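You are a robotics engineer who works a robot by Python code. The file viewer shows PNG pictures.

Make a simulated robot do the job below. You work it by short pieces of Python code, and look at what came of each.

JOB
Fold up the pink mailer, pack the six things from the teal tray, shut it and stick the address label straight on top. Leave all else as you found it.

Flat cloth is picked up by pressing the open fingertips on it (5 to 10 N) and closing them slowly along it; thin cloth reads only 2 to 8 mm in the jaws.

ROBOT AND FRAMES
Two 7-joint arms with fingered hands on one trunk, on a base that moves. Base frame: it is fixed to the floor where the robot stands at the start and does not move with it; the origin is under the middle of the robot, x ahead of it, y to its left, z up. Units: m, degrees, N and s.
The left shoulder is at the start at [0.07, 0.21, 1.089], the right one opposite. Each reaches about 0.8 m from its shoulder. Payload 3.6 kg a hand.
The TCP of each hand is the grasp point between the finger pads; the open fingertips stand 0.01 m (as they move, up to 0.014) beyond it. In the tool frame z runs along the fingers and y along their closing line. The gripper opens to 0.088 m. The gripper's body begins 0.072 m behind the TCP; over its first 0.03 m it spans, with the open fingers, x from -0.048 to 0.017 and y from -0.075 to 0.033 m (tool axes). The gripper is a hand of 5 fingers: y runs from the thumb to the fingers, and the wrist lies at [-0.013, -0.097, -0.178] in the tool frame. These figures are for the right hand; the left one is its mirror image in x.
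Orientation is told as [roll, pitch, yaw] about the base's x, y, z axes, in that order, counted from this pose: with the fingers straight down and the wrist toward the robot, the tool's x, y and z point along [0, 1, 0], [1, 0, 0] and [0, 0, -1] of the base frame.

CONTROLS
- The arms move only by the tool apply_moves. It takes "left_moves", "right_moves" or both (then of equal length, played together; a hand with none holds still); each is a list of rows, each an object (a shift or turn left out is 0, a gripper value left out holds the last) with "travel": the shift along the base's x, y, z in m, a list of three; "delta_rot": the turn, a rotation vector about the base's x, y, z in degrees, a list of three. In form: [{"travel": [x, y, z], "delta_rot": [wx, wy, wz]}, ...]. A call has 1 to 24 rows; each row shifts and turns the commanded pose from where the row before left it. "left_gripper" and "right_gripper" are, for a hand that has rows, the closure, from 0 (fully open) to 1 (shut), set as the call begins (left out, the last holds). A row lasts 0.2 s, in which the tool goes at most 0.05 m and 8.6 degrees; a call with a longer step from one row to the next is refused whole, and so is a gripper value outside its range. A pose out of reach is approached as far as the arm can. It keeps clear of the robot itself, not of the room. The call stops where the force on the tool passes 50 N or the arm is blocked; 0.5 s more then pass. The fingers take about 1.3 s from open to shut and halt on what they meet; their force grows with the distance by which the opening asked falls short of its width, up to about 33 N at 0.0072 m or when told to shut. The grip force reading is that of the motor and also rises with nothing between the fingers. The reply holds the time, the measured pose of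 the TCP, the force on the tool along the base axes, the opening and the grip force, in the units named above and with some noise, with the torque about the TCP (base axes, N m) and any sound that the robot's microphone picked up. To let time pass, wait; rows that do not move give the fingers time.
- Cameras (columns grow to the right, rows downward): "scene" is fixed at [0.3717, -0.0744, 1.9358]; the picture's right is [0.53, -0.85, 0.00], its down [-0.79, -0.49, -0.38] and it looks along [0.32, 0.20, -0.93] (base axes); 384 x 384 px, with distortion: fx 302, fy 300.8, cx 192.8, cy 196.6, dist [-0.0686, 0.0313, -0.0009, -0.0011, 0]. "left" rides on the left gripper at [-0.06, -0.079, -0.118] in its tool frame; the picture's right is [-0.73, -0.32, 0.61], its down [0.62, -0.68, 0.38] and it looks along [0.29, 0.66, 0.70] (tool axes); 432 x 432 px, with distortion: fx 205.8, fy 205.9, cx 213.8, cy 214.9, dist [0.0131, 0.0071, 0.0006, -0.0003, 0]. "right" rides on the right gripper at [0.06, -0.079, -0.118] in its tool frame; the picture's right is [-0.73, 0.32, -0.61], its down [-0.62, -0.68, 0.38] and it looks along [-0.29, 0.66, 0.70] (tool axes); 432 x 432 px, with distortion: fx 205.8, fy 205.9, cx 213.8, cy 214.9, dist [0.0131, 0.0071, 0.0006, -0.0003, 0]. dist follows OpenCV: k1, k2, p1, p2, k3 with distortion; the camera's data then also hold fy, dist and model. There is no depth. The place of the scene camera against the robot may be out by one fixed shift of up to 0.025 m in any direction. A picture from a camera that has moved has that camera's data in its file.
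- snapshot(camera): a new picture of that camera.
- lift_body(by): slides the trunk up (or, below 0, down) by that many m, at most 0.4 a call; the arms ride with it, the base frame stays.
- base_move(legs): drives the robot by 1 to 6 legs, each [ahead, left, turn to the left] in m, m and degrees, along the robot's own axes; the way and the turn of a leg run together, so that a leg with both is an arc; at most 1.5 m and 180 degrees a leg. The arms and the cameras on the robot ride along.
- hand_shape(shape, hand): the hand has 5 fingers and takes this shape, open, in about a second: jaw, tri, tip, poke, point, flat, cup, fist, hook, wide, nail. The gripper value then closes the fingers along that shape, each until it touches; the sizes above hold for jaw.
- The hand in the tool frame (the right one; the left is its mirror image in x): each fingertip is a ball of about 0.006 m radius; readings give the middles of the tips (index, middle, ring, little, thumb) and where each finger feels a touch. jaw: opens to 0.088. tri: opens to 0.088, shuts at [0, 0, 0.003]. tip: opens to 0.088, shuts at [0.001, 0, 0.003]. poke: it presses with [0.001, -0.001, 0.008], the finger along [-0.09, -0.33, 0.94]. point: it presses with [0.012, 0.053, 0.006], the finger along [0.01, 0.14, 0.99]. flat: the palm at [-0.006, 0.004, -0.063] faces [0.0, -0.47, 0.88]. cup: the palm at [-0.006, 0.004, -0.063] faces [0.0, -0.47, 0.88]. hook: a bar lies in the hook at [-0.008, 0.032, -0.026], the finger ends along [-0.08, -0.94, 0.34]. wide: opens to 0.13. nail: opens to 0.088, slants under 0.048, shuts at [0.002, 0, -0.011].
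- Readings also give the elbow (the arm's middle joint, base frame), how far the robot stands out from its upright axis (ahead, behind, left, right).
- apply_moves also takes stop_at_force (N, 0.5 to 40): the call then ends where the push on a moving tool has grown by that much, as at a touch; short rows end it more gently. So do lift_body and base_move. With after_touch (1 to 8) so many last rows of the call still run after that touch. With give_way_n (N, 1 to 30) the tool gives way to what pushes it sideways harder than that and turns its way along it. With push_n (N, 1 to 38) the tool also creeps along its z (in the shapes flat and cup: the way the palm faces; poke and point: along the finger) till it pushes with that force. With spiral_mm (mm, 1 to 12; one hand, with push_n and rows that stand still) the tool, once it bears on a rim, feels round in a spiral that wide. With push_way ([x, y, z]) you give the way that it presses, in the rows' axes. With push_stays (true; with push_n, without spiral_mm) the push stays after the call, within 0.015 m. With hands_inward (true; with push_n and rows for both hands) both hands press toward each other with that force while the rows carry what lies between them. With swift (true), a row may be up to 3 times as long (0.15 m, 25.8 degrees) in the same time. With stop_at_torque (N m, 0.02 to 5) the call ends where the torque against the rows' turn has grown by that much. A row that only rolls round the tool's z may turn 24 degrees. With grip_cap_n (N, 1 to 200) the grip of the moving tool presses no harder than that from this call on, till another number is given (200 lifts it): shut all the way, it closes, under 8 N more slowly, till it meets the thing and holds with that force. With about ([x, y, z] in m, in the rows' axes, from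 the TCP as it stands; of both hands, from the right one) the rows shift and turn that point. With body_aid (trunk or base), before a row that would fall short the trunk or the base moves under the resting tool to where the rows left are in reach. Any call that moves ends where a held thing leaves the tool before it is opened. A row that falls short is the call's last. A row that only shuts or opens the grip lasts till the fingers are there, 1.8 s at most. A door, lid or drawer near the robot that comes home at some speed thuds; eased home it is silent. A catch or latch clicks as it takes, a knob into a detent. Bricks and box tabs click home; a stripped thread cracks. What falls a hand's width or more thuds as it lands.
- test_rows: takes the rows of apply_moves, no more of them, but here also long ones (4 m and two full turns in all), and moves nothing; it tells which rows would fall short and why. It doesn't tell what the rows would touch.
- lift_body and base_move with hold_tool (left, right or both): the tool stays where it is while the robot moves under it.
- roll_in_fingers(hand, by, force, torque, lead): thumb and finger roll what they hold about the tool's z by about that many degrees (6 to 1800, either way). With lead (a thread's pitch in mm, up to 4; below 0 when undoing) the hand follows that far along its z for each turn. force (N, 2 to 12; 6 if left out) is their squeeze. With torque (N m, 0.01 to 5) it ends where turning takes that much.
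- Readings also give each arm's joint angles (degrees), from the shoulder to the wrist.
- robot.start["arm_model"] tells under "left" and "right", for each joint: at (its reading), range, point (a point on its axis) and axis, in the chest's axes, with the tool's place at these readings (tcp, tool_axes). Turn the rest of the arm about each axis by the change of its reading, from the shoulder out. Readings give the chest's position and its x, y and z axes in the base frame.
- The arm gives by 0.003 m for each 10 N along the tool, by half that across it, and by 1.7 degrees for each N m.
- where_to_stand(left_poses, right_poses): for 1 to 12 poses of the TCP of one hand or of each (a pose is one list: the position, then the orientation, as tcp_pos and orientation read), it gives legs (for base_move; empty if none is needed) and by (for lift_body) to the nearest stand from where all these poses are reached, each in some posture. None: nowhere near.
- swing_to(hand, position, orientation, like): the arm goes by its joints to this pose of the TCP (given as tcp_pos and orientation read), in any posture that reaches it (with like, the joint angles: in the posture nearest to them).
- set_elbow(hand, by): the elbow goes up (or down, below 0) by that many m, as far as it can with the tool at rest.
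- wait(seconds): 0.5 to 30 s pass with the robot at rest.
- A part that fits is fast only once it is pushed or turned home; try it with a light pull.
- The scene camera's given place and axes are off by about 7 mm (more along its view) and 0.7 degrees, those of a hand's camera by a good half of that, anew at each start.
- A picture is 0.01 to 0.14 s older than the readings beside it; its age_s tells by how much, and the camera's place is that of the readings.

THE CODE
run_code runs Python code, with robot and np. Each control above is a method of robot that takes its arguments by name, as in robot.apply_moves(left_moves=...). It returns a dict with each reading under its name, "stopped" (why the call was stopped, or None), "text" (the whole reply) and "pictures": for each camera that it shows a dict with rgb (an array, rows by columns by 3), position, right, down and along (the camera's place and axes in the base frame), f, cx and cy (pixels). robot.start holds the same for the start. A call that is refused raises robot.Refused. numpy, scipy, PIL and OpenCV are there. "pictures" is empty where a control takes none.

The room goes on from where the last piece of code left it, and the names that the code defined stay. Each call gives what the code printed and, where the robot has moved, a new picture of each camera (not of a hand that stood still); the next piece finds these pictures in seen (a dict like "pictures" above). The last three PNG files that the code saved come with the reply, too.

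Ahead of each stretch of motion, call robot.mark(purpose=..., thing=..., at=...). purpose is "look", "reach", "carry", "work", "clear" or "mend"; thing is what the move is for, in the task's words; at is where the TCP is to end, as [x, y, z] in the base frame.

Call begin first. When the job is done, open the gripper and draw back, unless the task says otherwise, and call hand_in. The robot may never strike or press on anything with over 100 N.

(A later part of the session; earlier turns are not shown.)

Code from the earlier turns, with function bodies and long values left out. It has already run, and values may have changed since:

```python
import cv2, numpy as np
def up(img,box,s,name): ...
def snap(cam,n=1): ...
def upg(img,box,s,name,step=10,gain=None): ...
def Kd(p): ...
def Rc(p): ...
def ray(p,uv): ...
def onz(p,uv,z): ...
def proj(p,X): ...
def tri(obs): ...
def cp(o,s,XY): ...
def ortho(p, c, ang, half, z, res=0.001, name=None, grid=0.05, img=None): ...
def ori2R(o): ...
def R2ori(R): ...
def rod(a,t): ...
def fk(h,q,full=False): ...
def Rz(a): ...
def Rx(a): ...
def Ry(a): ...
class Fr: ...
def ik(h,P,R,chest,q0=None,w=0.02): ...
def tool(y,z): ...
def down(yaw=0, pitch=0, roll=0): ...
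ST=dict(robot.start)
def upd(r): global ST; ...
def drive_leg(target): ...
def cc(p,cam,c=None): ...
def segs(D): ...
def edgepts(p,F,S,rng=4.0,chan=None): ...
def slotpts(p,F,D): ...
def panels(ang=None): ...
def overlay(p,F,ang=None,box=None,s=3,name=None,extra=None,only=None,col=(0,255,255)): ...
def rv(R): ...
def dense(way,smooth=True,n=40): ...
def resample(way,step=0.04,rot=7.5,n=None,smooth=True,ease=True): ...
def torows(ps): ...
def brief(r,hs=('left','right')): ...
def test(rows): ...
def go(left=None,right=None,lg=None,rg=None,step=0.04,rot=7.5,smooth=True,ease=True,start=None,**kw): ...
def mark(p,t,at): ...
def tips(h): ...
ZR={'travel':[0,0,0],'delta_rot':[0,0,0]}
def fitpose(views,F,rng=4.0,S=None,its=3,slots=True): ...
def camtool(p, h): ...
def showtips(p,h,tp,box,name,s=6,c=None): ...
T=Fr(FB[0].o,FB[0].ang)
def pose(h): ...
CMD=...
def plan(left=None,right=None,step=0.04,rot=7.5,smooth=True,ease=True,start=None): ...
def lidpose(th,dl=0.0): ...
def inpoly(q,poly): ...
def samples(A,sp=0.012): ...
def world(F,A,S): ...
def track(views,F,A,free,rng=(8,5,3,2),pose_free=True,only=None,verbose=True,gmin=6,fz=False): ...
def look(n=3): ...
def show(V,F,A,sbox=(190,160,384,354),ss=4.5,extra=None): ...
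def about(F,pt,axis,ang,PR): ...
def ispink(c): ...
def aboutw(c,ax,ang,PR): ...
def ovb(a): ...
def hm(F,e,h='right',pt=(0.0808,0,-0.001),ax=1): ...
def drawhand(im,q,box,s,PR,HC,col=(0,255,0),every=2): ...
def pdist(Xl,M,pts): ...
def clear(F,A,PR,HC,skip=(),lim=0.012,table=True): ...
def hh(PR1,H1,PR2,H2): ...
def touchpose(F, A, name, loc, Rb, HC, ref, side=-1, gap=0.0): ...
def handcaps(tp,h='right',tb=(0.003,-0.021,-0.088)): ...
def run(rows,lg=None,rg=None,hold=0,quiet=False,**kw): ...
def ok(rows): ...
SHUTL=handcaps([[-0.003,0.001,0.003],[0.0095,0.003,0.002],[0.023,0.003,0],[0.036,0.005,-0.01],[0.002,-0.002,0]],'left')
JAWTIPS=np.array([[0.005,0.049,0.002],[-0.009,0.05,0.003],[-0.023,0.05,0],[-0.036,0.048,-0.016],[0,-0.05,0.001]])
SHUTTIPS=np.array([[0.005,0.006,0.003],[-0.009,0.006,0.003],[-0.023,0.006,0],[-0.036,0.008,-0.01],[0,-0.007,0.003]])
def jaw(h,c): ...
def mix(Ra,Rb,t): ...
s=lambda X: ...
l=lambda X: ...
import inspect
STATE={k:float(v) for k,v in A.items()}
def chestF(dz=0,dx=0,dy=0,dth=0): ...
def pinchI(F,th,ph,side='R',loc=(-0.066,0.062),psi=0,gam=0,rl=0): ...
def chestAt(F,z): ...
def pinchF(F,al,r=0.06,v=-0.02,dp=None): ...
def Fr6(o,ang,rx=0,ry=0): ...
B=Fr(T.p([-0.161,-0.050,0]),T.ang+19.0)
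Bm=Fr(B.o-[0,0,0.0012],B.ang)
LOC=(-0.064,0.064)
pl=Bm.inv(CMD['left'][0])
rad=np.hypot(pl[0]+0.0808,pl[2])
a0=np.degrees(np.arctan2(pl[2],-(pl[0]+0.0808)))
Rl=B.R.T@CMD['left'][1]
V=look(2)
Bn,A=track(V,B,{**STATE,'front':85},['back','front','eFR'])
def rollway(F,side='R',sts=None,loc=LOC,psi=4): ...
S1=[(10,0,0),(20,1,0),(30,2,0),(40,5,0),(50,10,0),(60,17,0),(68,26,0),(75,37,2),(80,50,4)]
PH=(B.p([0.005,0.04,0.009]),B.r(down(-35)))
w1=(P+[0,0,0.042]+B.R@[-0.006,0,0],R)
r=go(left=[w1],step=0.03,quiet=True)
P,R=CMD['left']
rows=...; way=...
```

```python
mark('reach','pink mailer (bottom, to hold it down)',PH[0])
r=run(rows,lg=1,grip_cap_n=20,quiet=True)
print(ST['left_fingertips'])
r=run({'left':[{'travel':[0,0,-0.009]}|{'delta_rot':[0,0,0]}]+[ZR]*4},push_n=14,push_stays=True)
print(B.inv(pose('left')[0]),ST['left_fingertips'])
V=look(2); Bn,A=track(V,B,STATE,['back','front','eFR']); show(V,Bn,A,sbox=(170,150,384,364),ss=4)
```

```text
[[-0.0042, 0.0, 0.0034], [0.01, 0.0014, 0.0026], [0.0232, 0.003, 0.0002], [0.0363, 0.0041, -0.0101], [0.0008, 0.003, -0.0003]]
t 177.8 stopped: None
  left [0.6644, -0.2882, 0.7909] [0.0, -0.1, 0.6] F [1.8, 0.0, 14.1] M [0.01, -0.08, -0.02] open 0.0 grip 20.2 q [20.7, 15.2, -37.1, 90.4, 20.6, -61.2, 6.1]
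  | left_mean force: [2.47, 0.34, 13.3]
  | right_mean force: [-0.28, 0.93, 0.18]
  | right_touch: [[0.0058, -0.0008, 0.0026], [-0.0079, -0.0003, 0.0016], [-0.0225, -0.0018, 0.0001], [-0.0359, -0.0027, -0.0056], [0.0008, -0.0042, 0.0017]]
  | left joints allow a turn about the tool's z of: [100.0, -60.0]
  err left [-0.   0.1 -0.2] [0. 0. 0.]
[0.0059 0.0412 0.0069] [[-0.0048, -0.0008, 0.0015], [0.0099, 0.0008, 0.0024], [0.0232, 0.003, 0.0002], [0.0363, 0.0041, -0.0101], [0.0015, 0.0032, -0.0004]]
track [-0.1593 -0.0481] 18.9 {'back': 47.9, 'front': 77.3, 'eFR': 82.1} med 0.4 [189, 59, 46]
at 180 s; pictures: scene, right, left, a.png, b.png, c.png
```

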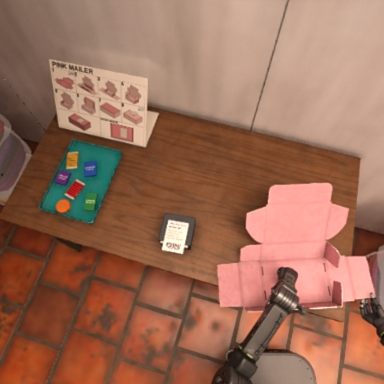

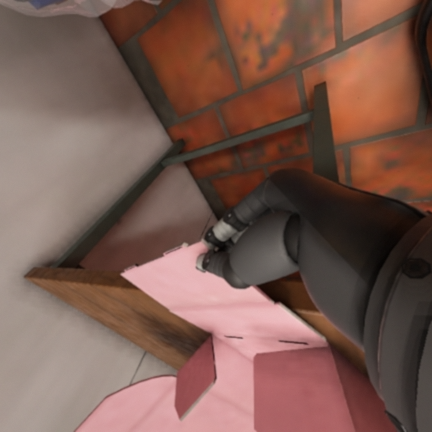

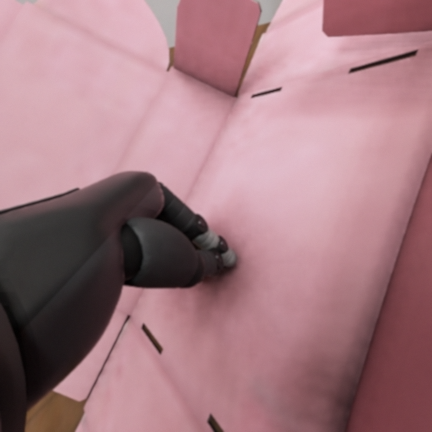

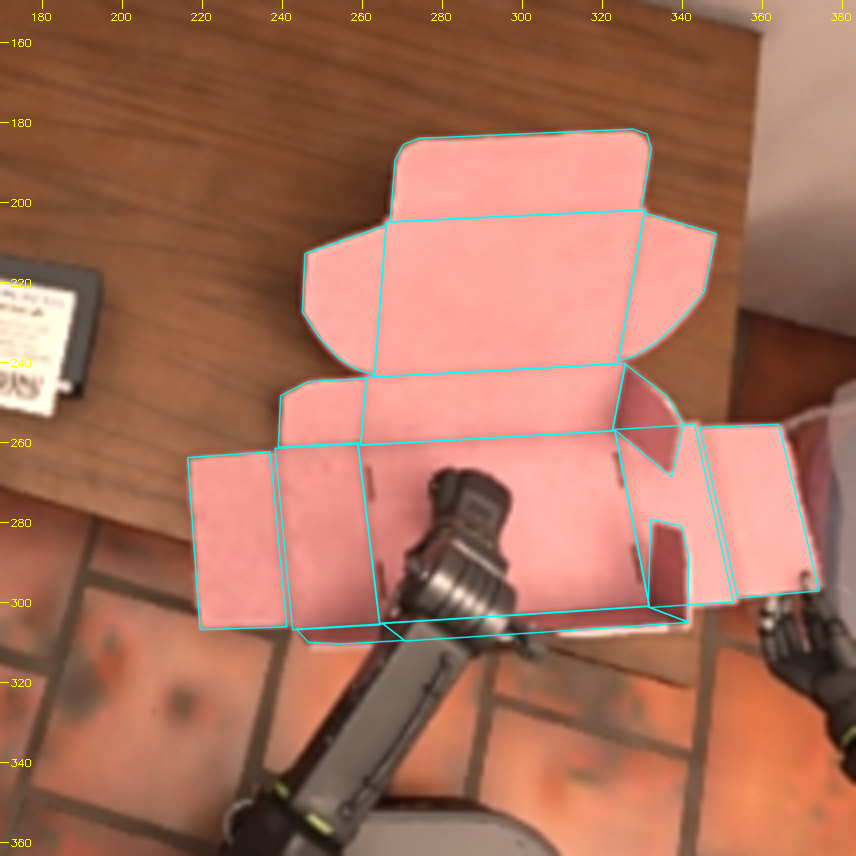

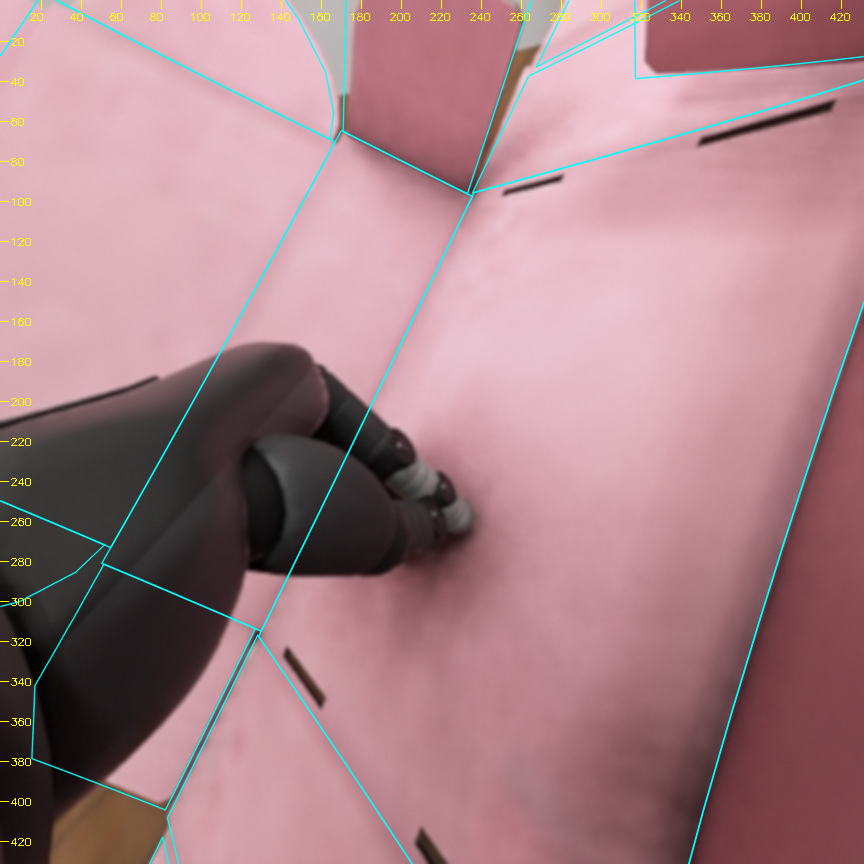

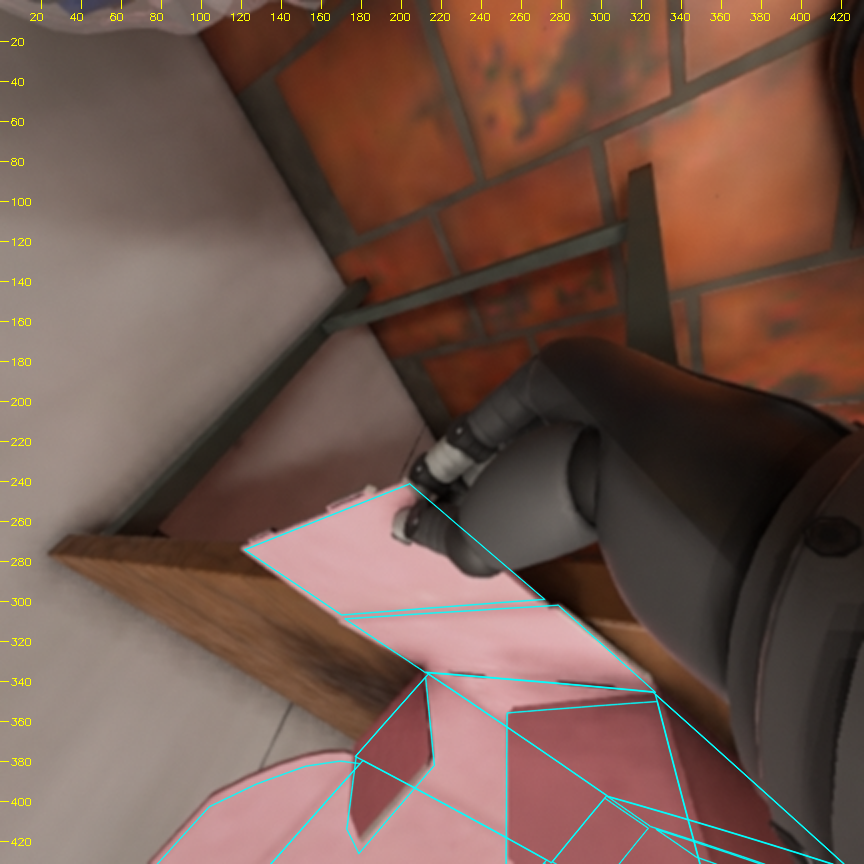

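```python
W=rollway(Bm,sts=S1)
ok(plan(right=W+rollway(Bm,sts=[(86,60,7),(90,68,10)]),step=0.05,rot=8.5,smooth=False))
rows=plan(right=W[:5],step=0.03,rot=6)
mark('work','pink mailer (right side wall up)',W[-1][0])
r=run(rows); brief(r,('left',))
print('F in box axes',B.R.T@r['right_wrist_force'],B.R.T@r['right_moment'],ST['right_fingertips'])
V=look(2); Bn,A=track(V,B,{**STATE,'sR':50,'iR':10},['back','front','eFR','eBR','sR','iR']); show(V,Bn,A,sbox=(170,150,384,364),ss=4)
```

```text
TEST 20 rows: every row is in reach
right fingertips at the last pose, as now bent (base frame): [[0.663, -0.406, 0.893], [0.67, -0.418, 0.888], [0.675, -0.429, 0.882], [0.67, -0.445, 0.879], [0.661, -0.408, 0.883]]
t 182.6 stopped: None
  right [0.7497, -0.5321, 0.903] [85.9, 30.0, -55.1] F [-1.3, 0.1, -4.8] M [-0.05, -0.03, -0.01] open 0.0 grip 24.7 q [-19.0, 0.0, -15.8, 118.8, -58.1, -51.6, 169.8]
  | right_touch: [[0.0056, -0.0024, 0.003], [-0.0096, -0.0018, 0.0034], [-0.0236, -0.0025, 0.0001], [-0.0388, -0.0023, -0.0064], [0.0003, -0.0054, 0.0013]]
  | right joints allow a turn about the tool's z of: [90.0, -20.0]
  err right [-1.   2.3  1.3] [-0.1  0.1  0.1]
t 182.6 stopped: None
  left [0.6639, -0.288, 0.7909] [0.0, -0.1, 0.6] F [1.7, 0.0, 13.5] M [0.0, -0.05, 0.0] open 0.0 grip 19.7 q [20.7, 15.2, -37.1, 90.4, 20.7, -61.1, 6.1]
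  | right_touch: [[0.0056, -0.0024, 0.003], [-0.0096, -0.0018, 0.0034], [-0.0236, -0.0025, 0.0001], [-0.0388, -0.0023, -0.0064], [0.0003, -0.0054, 0.0013]]
  | right joints allow a turn about the tool's z of: [90.0, -20.0]
F in box axes [-1.0045  0.8312 -4.8   ] [-0.0581  0.0043 -0.01  ] [[0.0045, 0.0011, 0.0029], [-0.0085, 0.0023, 0.0026], [-0.0241, 0.0018, 0.0011], [-0.0358, -0.0005, -0.0112], [0.0002, -0.0075, 0.0024]]
track [-0.1598 -0.0477] 18.8 {'back': 47.8, 'front': 77.5, 'eFR': 78.0, 'eBR': 71.3, 'sR': 53.9, 'iR': 3.2} med 0.34 [185, 67, 68]
at 183 s; pictures: scene, right, a.png, b.png, c.png
```

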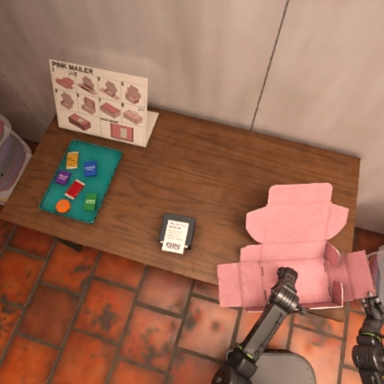

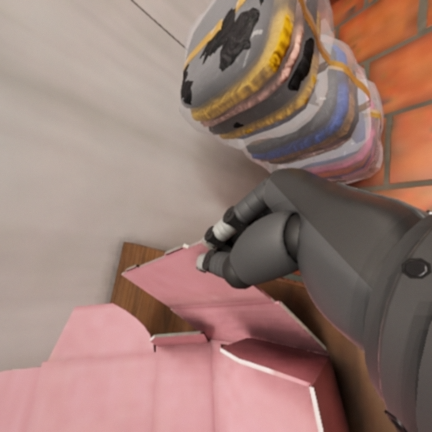

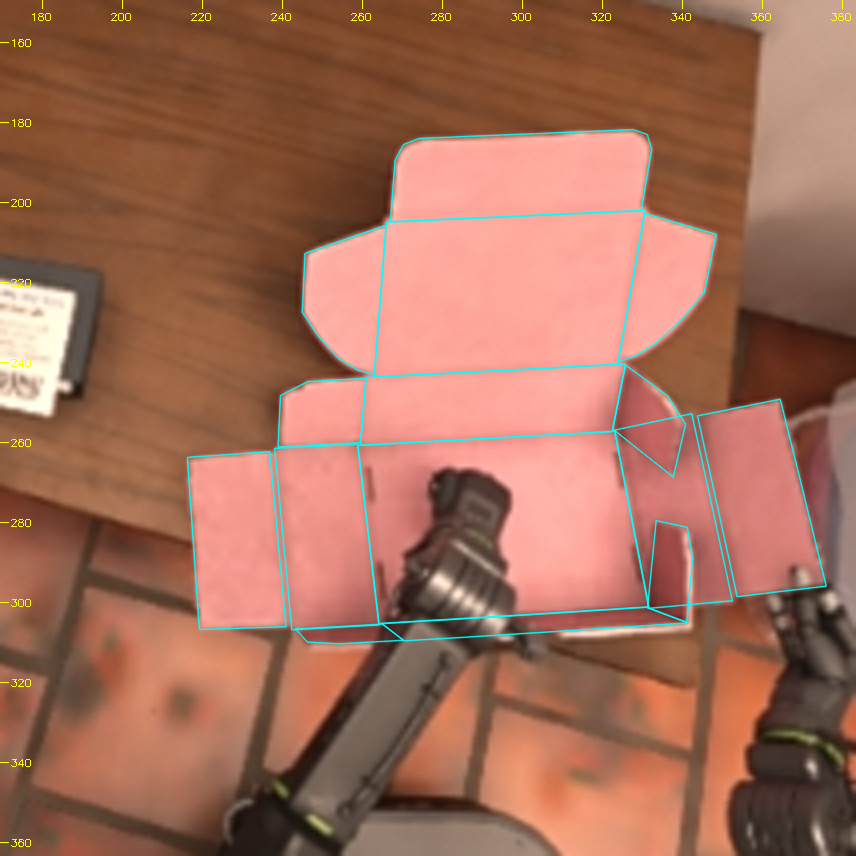

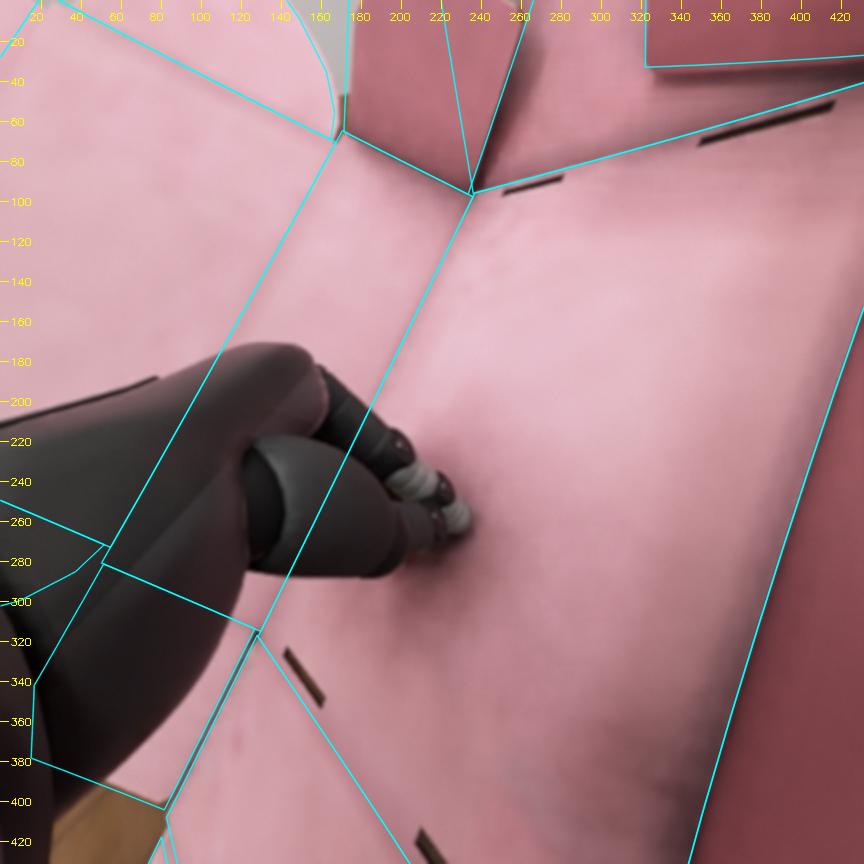

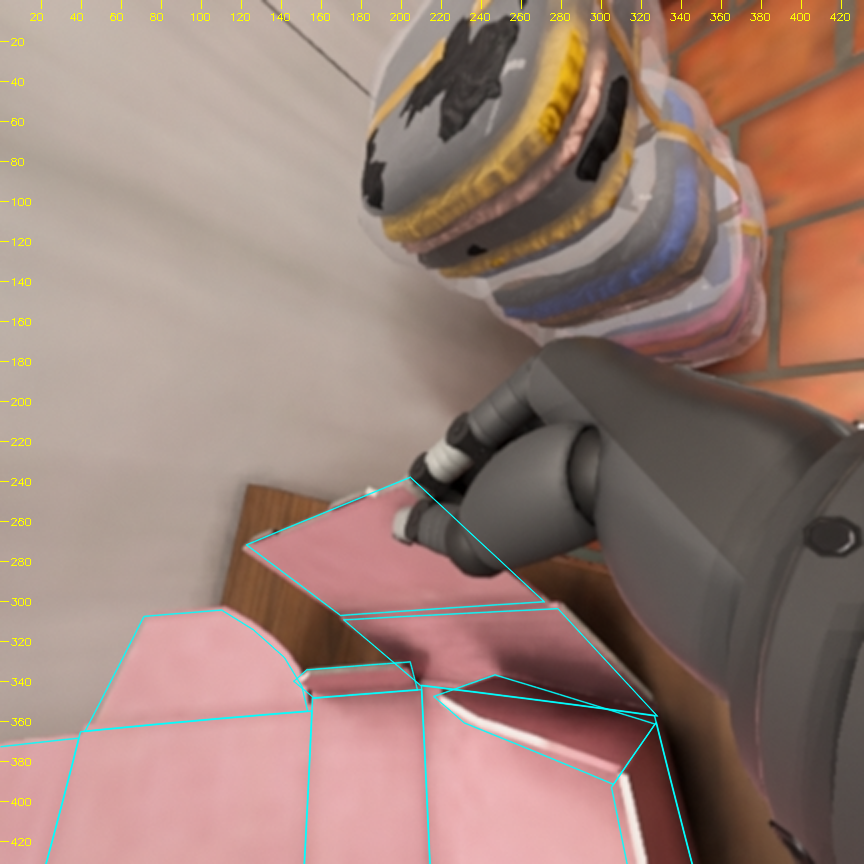

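```python
rows=ok(plan(right=W[5:8],step=0.02,rot=6))
r=run(rows); brief(r,('left',))
print('F in box axes',B.R.T@r['right_wrist_force'],B.R.T@r['right_moment'],ST['right_fingertips'])
V=look(2); Bn,A=track(V,B,{**STATE,'sR':76,'iR':34},['back','front','eFR','eBR','sR','iR']); show(V,Bn,A,sbox=(170,150,384,364),ss=4)
```

```text
TEST 10 rows: every row is in reach
right fingertips at the last pose, as now bent (base frame): [[0.699, -0.456, 0.928], [0.701, -0.462, 0.916], [0.702, -0.468, 0.902], [0.693, -0.478, 0.892], [0.694, -0.452, 0.92]]
t 185.2 stopped: None
  right [0.6943, -0.46, 0.927] [85.3, -21.8, -52.7] F [1.3, -0.3, 2.1] M [0.02, -0.02, -0.06] open 0.0 grip 25.0 q [-10.5, 4.5, -37.0, 101.0, -102.8, -67.9, 163.6]
  | right_touch: [[0.006, -0.0008, 0.004], [-0.0089, -0.0017, 0.0019], [-0.022, -0.0029, 0.0008], -, [0.0013, -0.0043, 0.0015]]
  | right joints allow a turn about the tool's z of: [50.0, -210.0]
  err right [-2.6  0.9  2. ] [-0.  -0.1 -0.1]
t 185.2 stopped: None
  left [0.6637, -0.2869, 0.7911] [-0.1, -0.1, 0.6] F [0.7, -0.9, 12.4] M [0.02, -0.02, -0.05] open 0.0 grip 19.7 q [20.6, 15.2, -37.1, 90.5, 20.7, -61.2, 6.1]
  | right_touch: [[0.006, -0.0008, 0.004], [-0.0089, -0.0017, 0.0019], [-0.022, -0.0029, 0.0008], -, [0.0013, -0.0043, 0.0015]]
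  | right joints allow a turn about the tool's z of: [50.0, -210.0]
F in box axes [ 0.8892 -0.9946  2.1   ] [ 0.0048 -0.0279 -0.06  ] [[0.005, 0.0027, 0.0039], [-0.0102, 0.0026, 0.0017], [-0.0234, -0.0004, 0.0006], [-0.0358, -0.0005, -0.0112], [0.0021, -0.0065, 0.0019]]
track [-0.1607 -0.0468] 18.3 {'back': 48.1, 'front': 75.7, 'eFR': 84.8, 'eBR': 83.8, 'sR': 85.0, 'iR': 19.3} med 0.39 [169, 64, 47]
at 185 s; pictures: scene, right, a.png, b.png, c.png
```

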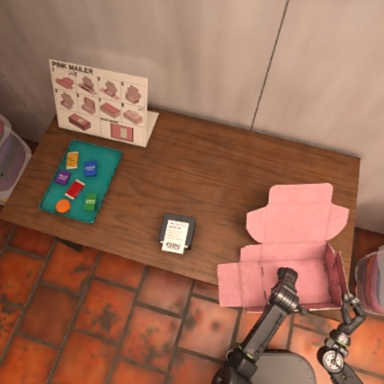

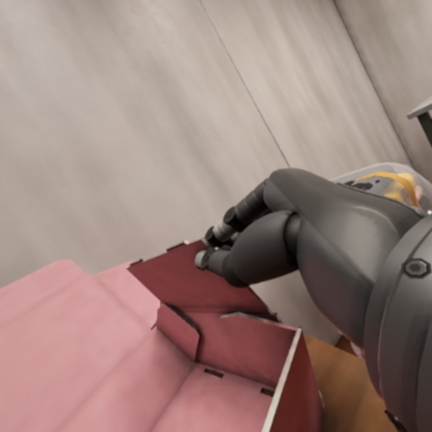

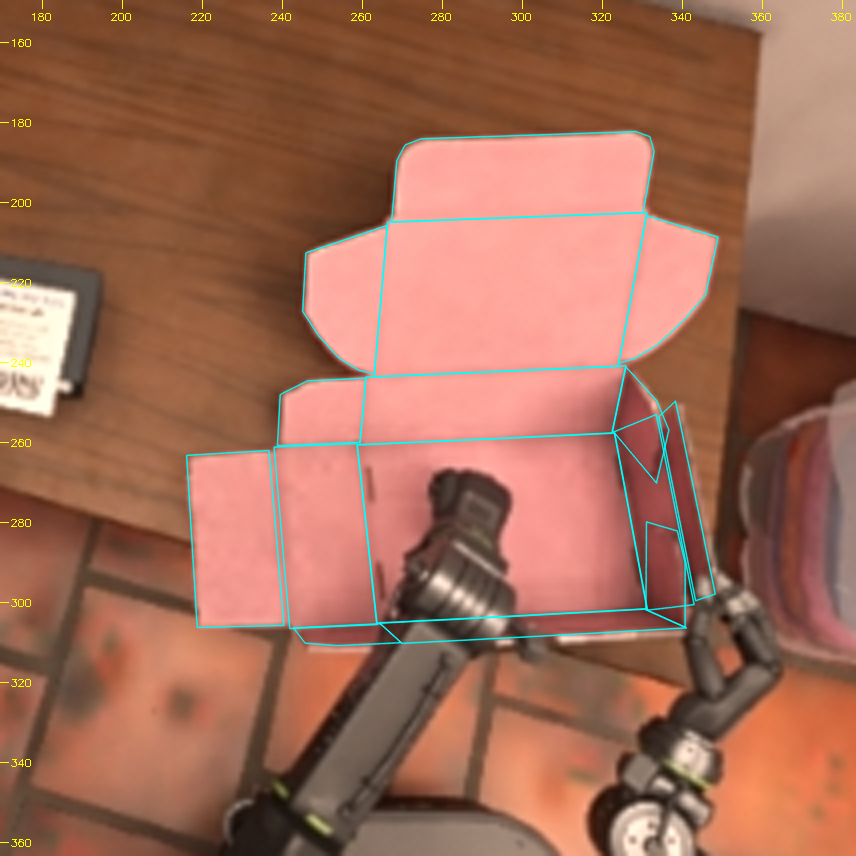

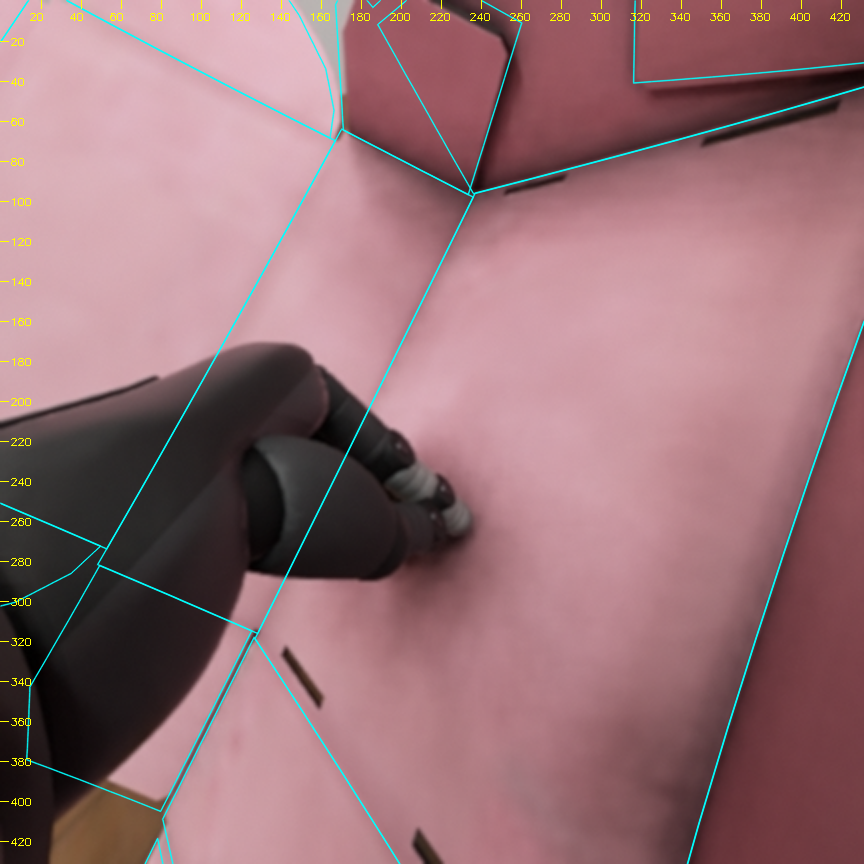

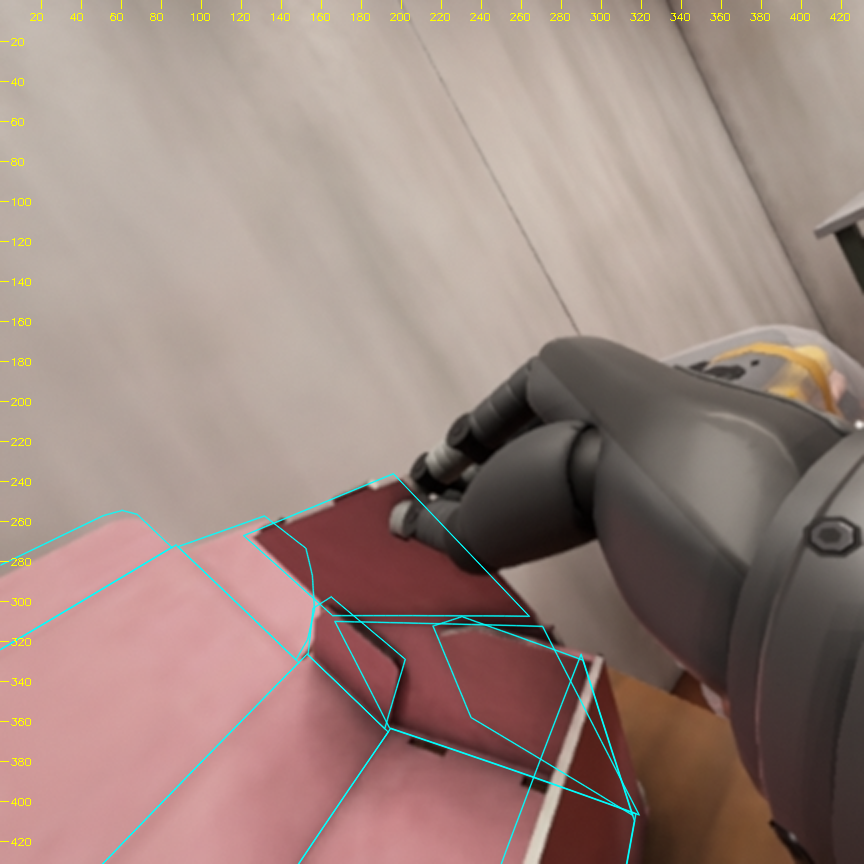

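```python
V=look(5)
def gam(p,g=0.6):
    q=dict(p); q['rgb']=(255*(p['rgb']/255.)**g).astype(np.uint8); return q
pr=cc(V[2][1],'right')
overlay(gam(pr),None,box=(100,210,360,432),s=4,name='a.png')
overlay(gam(pr),Bm,{**STATE,'front':73,'sR':78,'iR':31,'eFR':84,'eBR':80},box=(100,210,360,432),s=4,name='b.png')
print(Bm.inv(pose('right')[0]))
```

```text
[-0.0686 -0.1184  0.1429]
at 185 s; pictures: a.png, b.png
```

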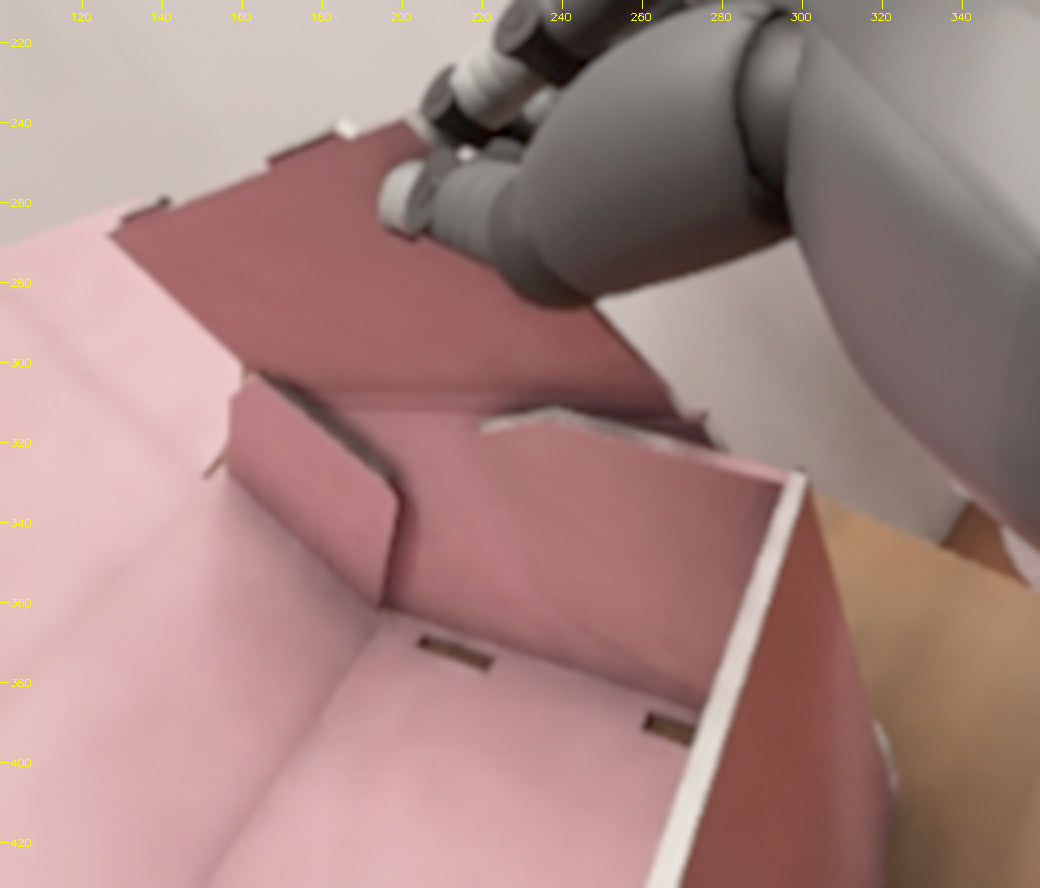

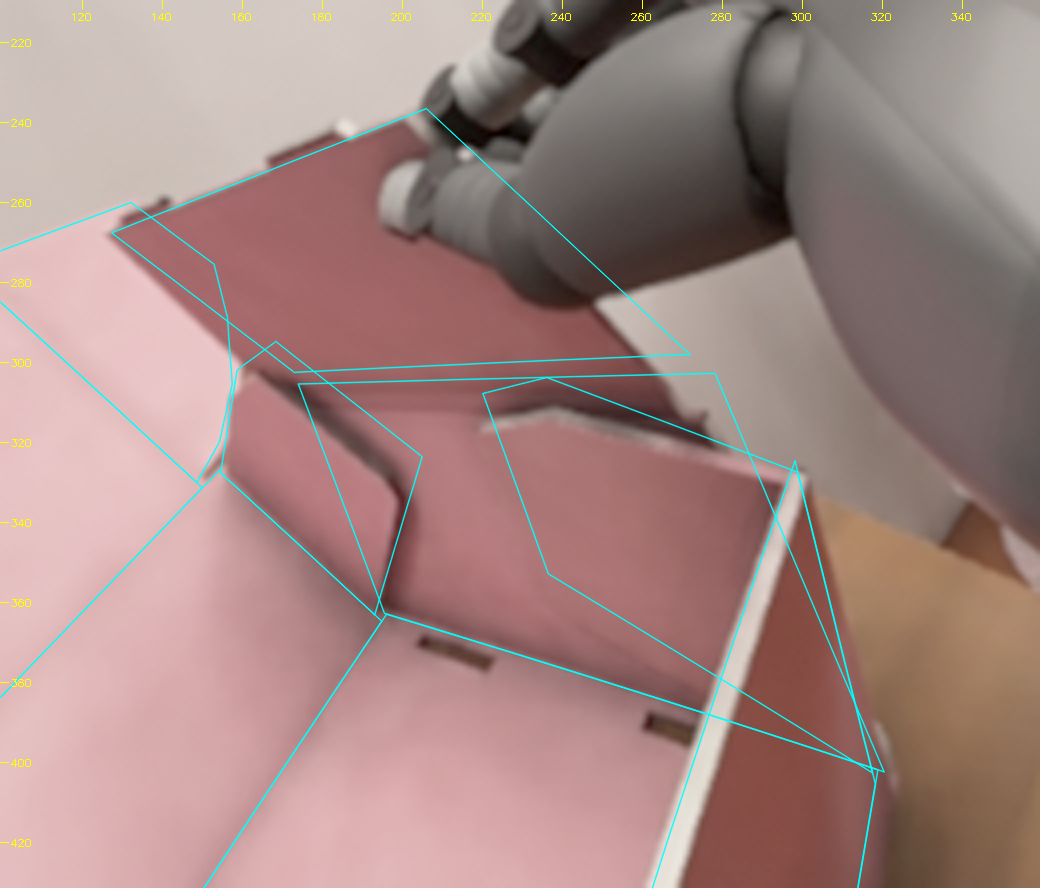

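```python
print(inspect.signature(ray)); 
def onplane(p,uv,F,ax,val):
    d=ray(p,uv); d=np.array(d[1] if isinstance(d,tuple) else d).reshape(-1); o=F.inv(p['position']); dl=F.R.T@d
    return o+dl*(val-o[ax])/dl[ax]
for n,uv,u in [('outer top front',(276,313),-0.082),('inner start front',(268,308),-0.079),('inner free back',(127,268),0.0775),('inner back edge',(160,300),0.079),('inner front edge',(249,286),-0.079),('inner free front',(203,238.5),-0.0775),('bottom back right',(196,362),0.0808)]:
    print(n,onplane(pr,uv,B,0,u))
for n,uv in [('slot back a',(205,370)),('slot back b',(222,375)),('slot front a',(261,389))]: print(n,onplane(pr,uv,B,2,0))
for n,uv in [('front top right',(299,328)),('ear top',(238,311)),('ear end',(220,316.5)),('bear top',(163,303)),('bear low',(199,333))]:
    print(n,[onplane(pr,uv,B,1,v) for v in (-0.122,-0.127)])
```

```text
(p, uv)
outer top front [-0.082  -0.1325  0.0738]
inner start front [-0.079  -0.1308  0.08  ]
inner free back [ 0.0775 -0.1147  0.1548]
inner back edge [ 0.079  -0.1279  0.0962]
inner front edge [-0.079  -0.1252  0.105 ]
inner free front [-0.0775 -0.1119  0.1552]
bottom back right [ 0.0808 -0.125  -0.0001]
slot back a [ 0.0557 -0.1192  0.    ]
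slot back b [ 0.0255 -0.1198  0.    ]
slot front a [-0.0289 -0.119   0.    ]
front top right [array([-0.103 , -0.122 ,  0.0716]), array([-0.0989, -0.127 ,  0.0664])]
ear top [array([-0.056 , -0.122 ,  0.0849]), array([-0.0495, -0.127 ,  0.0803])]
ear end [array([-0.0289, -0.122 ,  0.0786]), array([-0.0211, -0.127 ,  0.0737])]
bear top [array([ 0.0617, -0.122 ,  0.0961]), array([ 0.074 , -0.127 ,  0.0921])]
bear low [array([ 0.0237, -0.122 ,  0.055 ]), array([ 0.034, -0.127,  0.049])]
at 185 s; pictures: none, as the robot has not moved
```

```python
def sideP(F,th,ph,side='R',u=-0.0665,l2=0.0655,psi=4,gam=0,l1=0.080):
    s=1 if side=='L' else -1; t,a=np.radians(th),np.radians(th+ph)
    v=0.1255+l1*np.cos(t)+l2*np.cos(a); h=-0.002+l1*np.sin(t)+l2*np.sin(a)
    z=np.array([np.cos(np.radians(psi)),-s*np.sin(np.radians(psi)),0]); R=Rx(s*(th+ph))@tool([0,0,-1],z)@Rx(gam)
    return F.p(np.array([u,s*v,h])+R@[0,0.002,0]),F.r(R)
print(B.inv(sideP(B,84.5,19.5)[0]),B.inv(CMD['right'][0]))
way=[sideP(B,83.5,32,gam=3),sideP(B,82,45,gam=4)]
rows=ok(plan(right=way,step=0.008,rot=4))
r=run(rows,hold=0); brief(r,('left',))
print('F in box axes',B.R.T@r['right_wrist_force'],B.R.T@r['right_moment'],ST['right_fingertips'])
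V=look(3); pr=cc(V[2][1],'right')
overlay(gam(pr),None,box=(100,210,360,432),s=4,name='a.png')
overlay(gam(pr),Fr(B.o-[0,0,0.003],B.ang),{**STATE,'front':73,'sR':82,'iR':45,'eFR':84,'eBR':90},box=(100,210,360,432),s=4,name='b.png')
```

```text
[-0.0665 -0.1193  0.1417] [-0.067  -0.1207  0.1397]
TEST 6 rows: every row is in reach
right fingertips at the last pose, as now bent (base frame): [[0.688, -0.438, 0.92], [0.69, -0.446, 0.907], [0.691, -0.453, 0.896], [0.686, -0.466, 0.888], [0.682, -0.434, 0.912]]
t 187.0 stopped: None
  right [0.6817, -0.4416, 0.9169] [83.2, -36.7, -50.0] F [0.7, 0.1, 7.6] M [0.02, -0.02, -0.03] open 0.0 grip 24.8 q [-8.3, 5.9, -40.3, 95.3, -110.6, -68.8, 158.1]
  | right_touch: [[0.0051, 0.0005, 0.0037], [-0.0073, -0.0012, 0.0026], [-0.0227, -0.0034, 0.0012], -, [0.0012, -0.0046, 0.0014]]
  | right joints allow a turn about the tool's z of: [50.0, -190.0]
  err right [-2.7  1.1  3.1] [-0.2 -0.2  0. ]
t 187.0 stopped: None
  left [0.6634, -0.287, 0.791] [0.0, -0.1, 0.6] F [1.4, -1.7, 12.0] M [-0.05, -0.01, -0.01] open 0.0 grip 19.6 q [20.6, 15.2, -37.1, 90.4, 20.6, -61.1, 6.1]
  | right_touch: [[0.0051, 0.0005, 0.0037], [-0.0073, -0.0012, 0.0026], [-0.0227, -0.0034, 0.0012], -, [0.0012, -0.0046, 0.0014]]
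  | right joints allow a turn about the tool's z of: [50.0, -190.0]
F in box axes [ 0.6296 -0.3219  7.6   ] [ 0.0048 -0.0279 -0.03  ] [[0.0051, 0.0018, 0.0048], [-0.0083, 0.0016, 0.0018], [-0.0236, 0.0007, 0.0011], [-0.0358, -0.0005, -0.0112], [0.0007, -0.0072, 0.0019]]
at 187 s; pictures: scene, right, a.png, b.png
```

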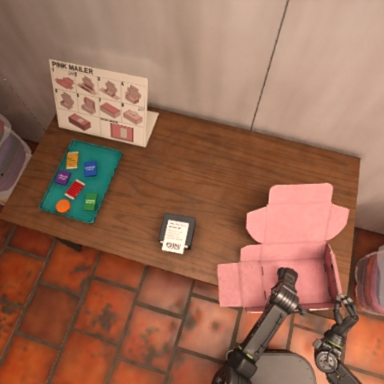

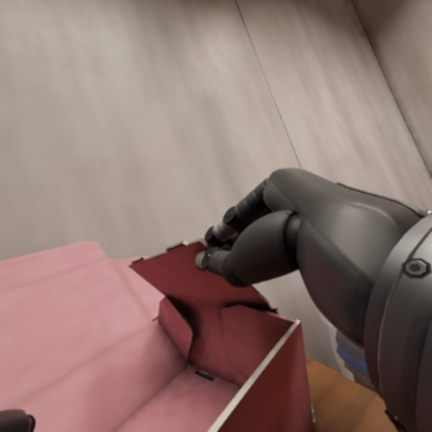

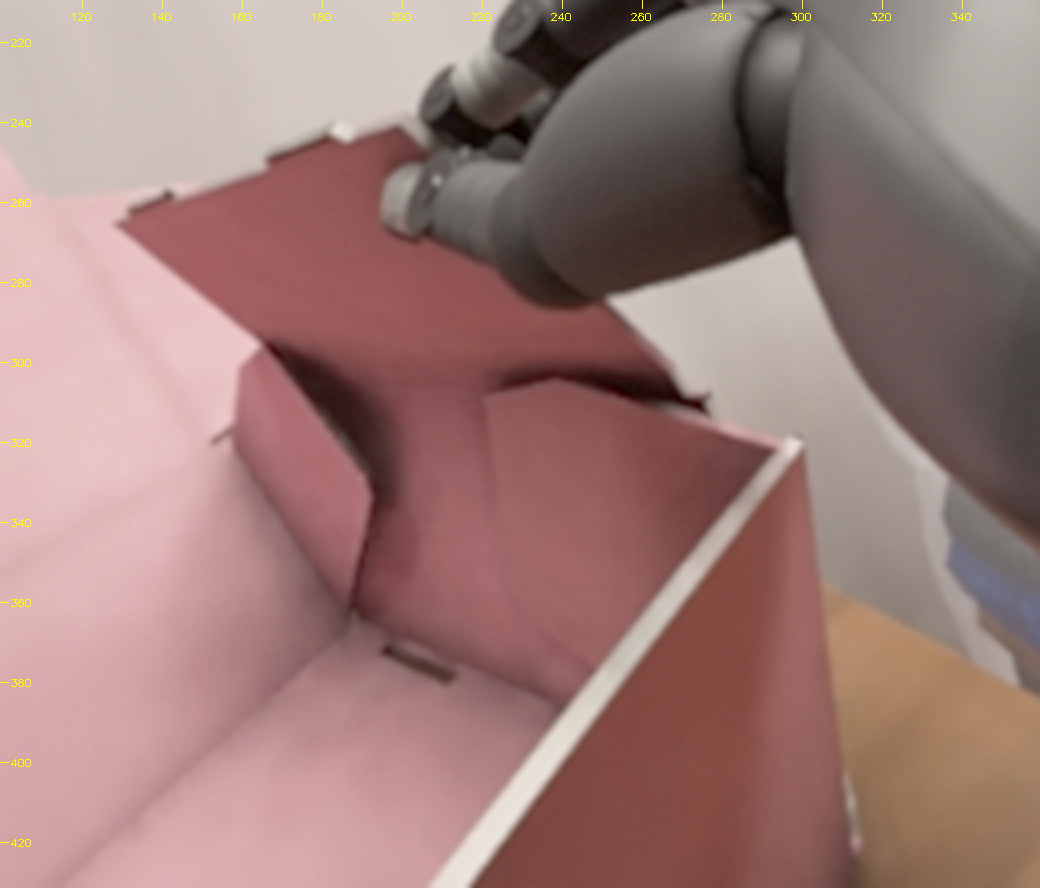

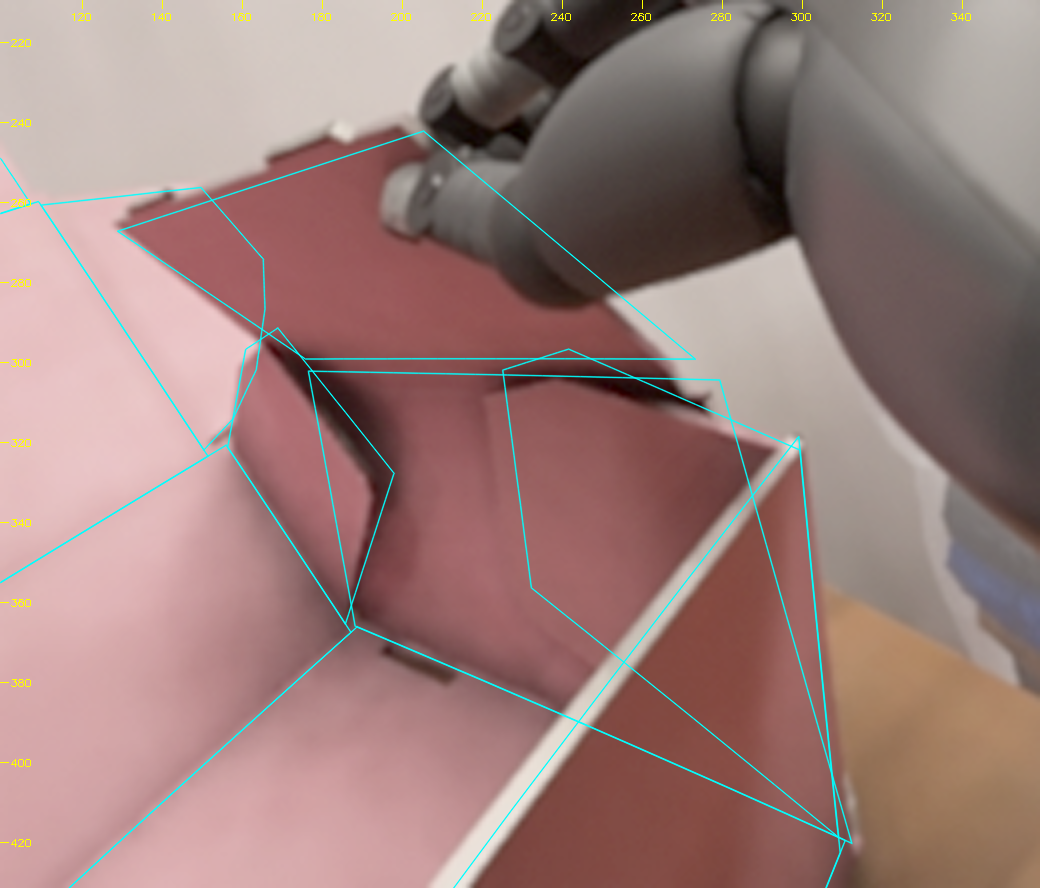

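```python
for n,uv,u in [('outer top front',(277,310),-0.082),('inner start front',(269,305.5),-0.079),('inner free back',(129,265),0.0775),('inner back edge',(165,295),0.079),('inner front edge',(251,285),-0.079),('inner free front',(200,240.5),-0.0775),('bottom back right',(188,363),0.0808)]:
    print(n,onplane(pr,uv,B,0,u))
print(B.inv(pose('right')[0]))
Bn,A=track(V[:1]+V[2:],B,{**STATE,'sR':86,'iR':34,'eBR':92,'eFR':88,'front':73},['back','lid','front'],only=['lid','tuck','dL','dR','back','eBL','sL','iL','front','eFL'])
STATE.update(sR=86,iR=35,eBR=92,eFR=88,front=73,back=47.5,lid=-1.5)
x,y,hd=ST['robot x, y, heading']; ch=chestF()
HLo=jaw('left',0.2); refi=(JAWTIPS[0]+(SHUTTIPS[0]-JAWTIPS[0])*0.2)*[-1,1,1]
def hookP(bk,lid,v=0.07,hd=-5,pt=35,depth=0.018):
    a={**STATE,'back':bk,'lid':lid}; M,_=panels(a)['tuck']; e=M[:3,:3]@[0.077,v,0]+M[:3,3]
    R=down(hd,pt); ref=np.array([0.003,refi[1]-0.0065,0.003-depth])
    return B.p(e-R@ref),B.r(R)
for bk,pt in [(47.5,45),(47.5,35),(60,32),(75,22),(90,12)]:
    PR=hookP(bk,0,pt=pt); q,ep,er,pts=ik('left',*PR,ch,ST['left_joint angles'],w=0.03)
    print(bk,pt,B.inv(PR[0]),q.round(),round(ep*1000),clear(B,{**STATE,'back':bk,'lid':0},PR,HLo))
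```

```text
outer top front [-0.082  -0.1301  0.0735]
inner start front [-0.079  -0.1264  0.0788]
inner free back [ 0.0775 -0.0882  0.145 ]
inner back edge [ 0.079  -0.1214  0.0919]
inner front edge [-0.079  -0.1148  0.1002]
inner free front [-0.0775 -0.0833  0.1448]
bottom back right [ 0.0808 -0.1248  0.0009]
[-0.068  -0.0964  0.1338]
track [-0.1648 -0.047 ] 17.8 {'back': 47.2, 'lid': -2.6, 'front': 72.6} med 0.39 [110, 36]
47.5 45 [0.279  0.0682 0.1966] [ 53.   7. -44.  48. -34. -26.  74.] 0 {'lid': (-6, 't'), 'tuck': (-6, 't')}
47.5 35 [0.2732 0.0687 0.1994] [ 57.   8. -45.  50.  -9. -34.  52.] 0 {'lid': (-7, 't'), 'tuck': (-7, 't')}
60 32 [0.2166 0.0688 0.2408] [ 48.  11. -36.  77.  -4. -53.  39.] 0 {'tuck': (1, 'f0m')}
75 22 [0.136  0.0693 0.2762] [ 49.  17. -39.  97.   8. -78.  40.] 0 {'tuck': (1, 'f0m')}
90 12 [0.0506 0.0696 0.2918] [ 108.   35. -111.  113.   48.  -67.   91.] 0 {'tuck': (0, 'f0m')}
at 187 s; pictures: none, as the robot has not moved
```

```python
B=Fr(T.p([-0.1625,-0.0485,0]),T.ang+18.4)
HLo=jaw('left',0.0); refi=JAWTIPS[0]*[-1,1,1]
STATE.update(back=47.2,lid=-2.4)
PK=hookP(47.2,-2.4,v=0.075,hd=-8,pt=22,depth=0.016); PK=(PK[0]+B.R@[0.012,0,0],PK[1])
print(clear(B,STATE,PK,HLo,lim=0.03))
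CMD['left']=pose('left'); P,R=CMD['left']
way=[(P+[0,0,0.04],R),(B.p([0.06,0.055,0.15]),mix(R,PK[1],0.4)),(B.p([0.17,0.07,0.232]),mix(R,PK[1],0.85)),(PK[0]+[0,0,0.036]-B.R@[0.01,0,0],PK[1]),(PK[0]+[0,0,0.005],PK[1])]
for PR in resample([CMD['left']]+way,0.012)[3:]:
    c=clear(B,STATE,PR,HLo,lim=0.012)
    if c: print(B.inv(PR[0]),c)
rows=ok(plan(left=way,step=0.035))
mark('reach','pink mailer (lid, to pull the back wall upright)',PK[0])
r=run(rows,lg=0); brief(r,('right',))
V=look(3); Bn,A=track(V,B,STATE,['back','lid','front','tuck'],only=['lid','tuck','dL','dR','back','eBL','sL','iL','front','eFL']); show(V,Bn,A,sbox=(170,150,384,364),ss=4)
```

```text
{'lid': (7, 't'), 'tuck': (6, 'f0m'), 'dL': (27, 't')}
[0.2783 0.0768 0.2002] {'lid': (11, 't'), 'tuck': (9, 'f0m')}
TEST 14 rows: every row is in reach
left fingertips at the last pose, as now bent (base frame): [[0.867, -0.106, 0.976], [0.862, -0.092, 0.977], [0.858, -0.079, 0.98], [0.849, -0.069, 0.99], [0.867, -0.098, 0.98]]
t 190.6 stopped: None
  left [0.8654, -0.102, 0.9775] [0.1, -21.7, 26.3] F [-0.2, -0.8, 0.1] M [0.01, -0.02, 0.04] open 0.0814 grip 0.0 q [61.6, 4.4, -36.8, 42.5, 13.2, -40.5, 24.2]
  | right_touch: [[0.0057, -0.0013, 0.0035], [-0.0092, -0.0026, 0.0029], [-0.0237, -0.0016, 0.0008], -, [0.0001, -0.0041, 0.0015]]
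  | left joints allow a turn about the tool's z of: [20.0, -40.0]
  err left [-1.  -2.2 -4.8] [-0.1  0.2 -0.2]
t 190.6 stopped: None
  right [0.6822, -0.4418, 0.9169] [83.0, -36.8, -49.9] F [-1.5, -0.6, 7.5] M [-0.11, -0.09, -0.03] open 0.0 grip 24.9 q [-8.5, 6.1, -40.3, 95.6, -110.7, -68.9, 158.0]
  | right_touch: [[0.0057, -0.0013, 0.0035], [-0.0092, -0.0026, 0.0029], [-0.0237, -0.0016, 0.0008], -, [0.0001, -0.0041, 0.0015]]
  | left joints allow a turn about the tool's z of: [20.0, -40.0]
track [-0.1657 -0.0479] 17.6 {'back': 45.1, 'lid': 0.1, 'front': 73.5, 'tuck': 0.2} med 0.29 [99, 14, 30]
at 194 s; pictures: scene, left, a.png, b.png, c.png
```

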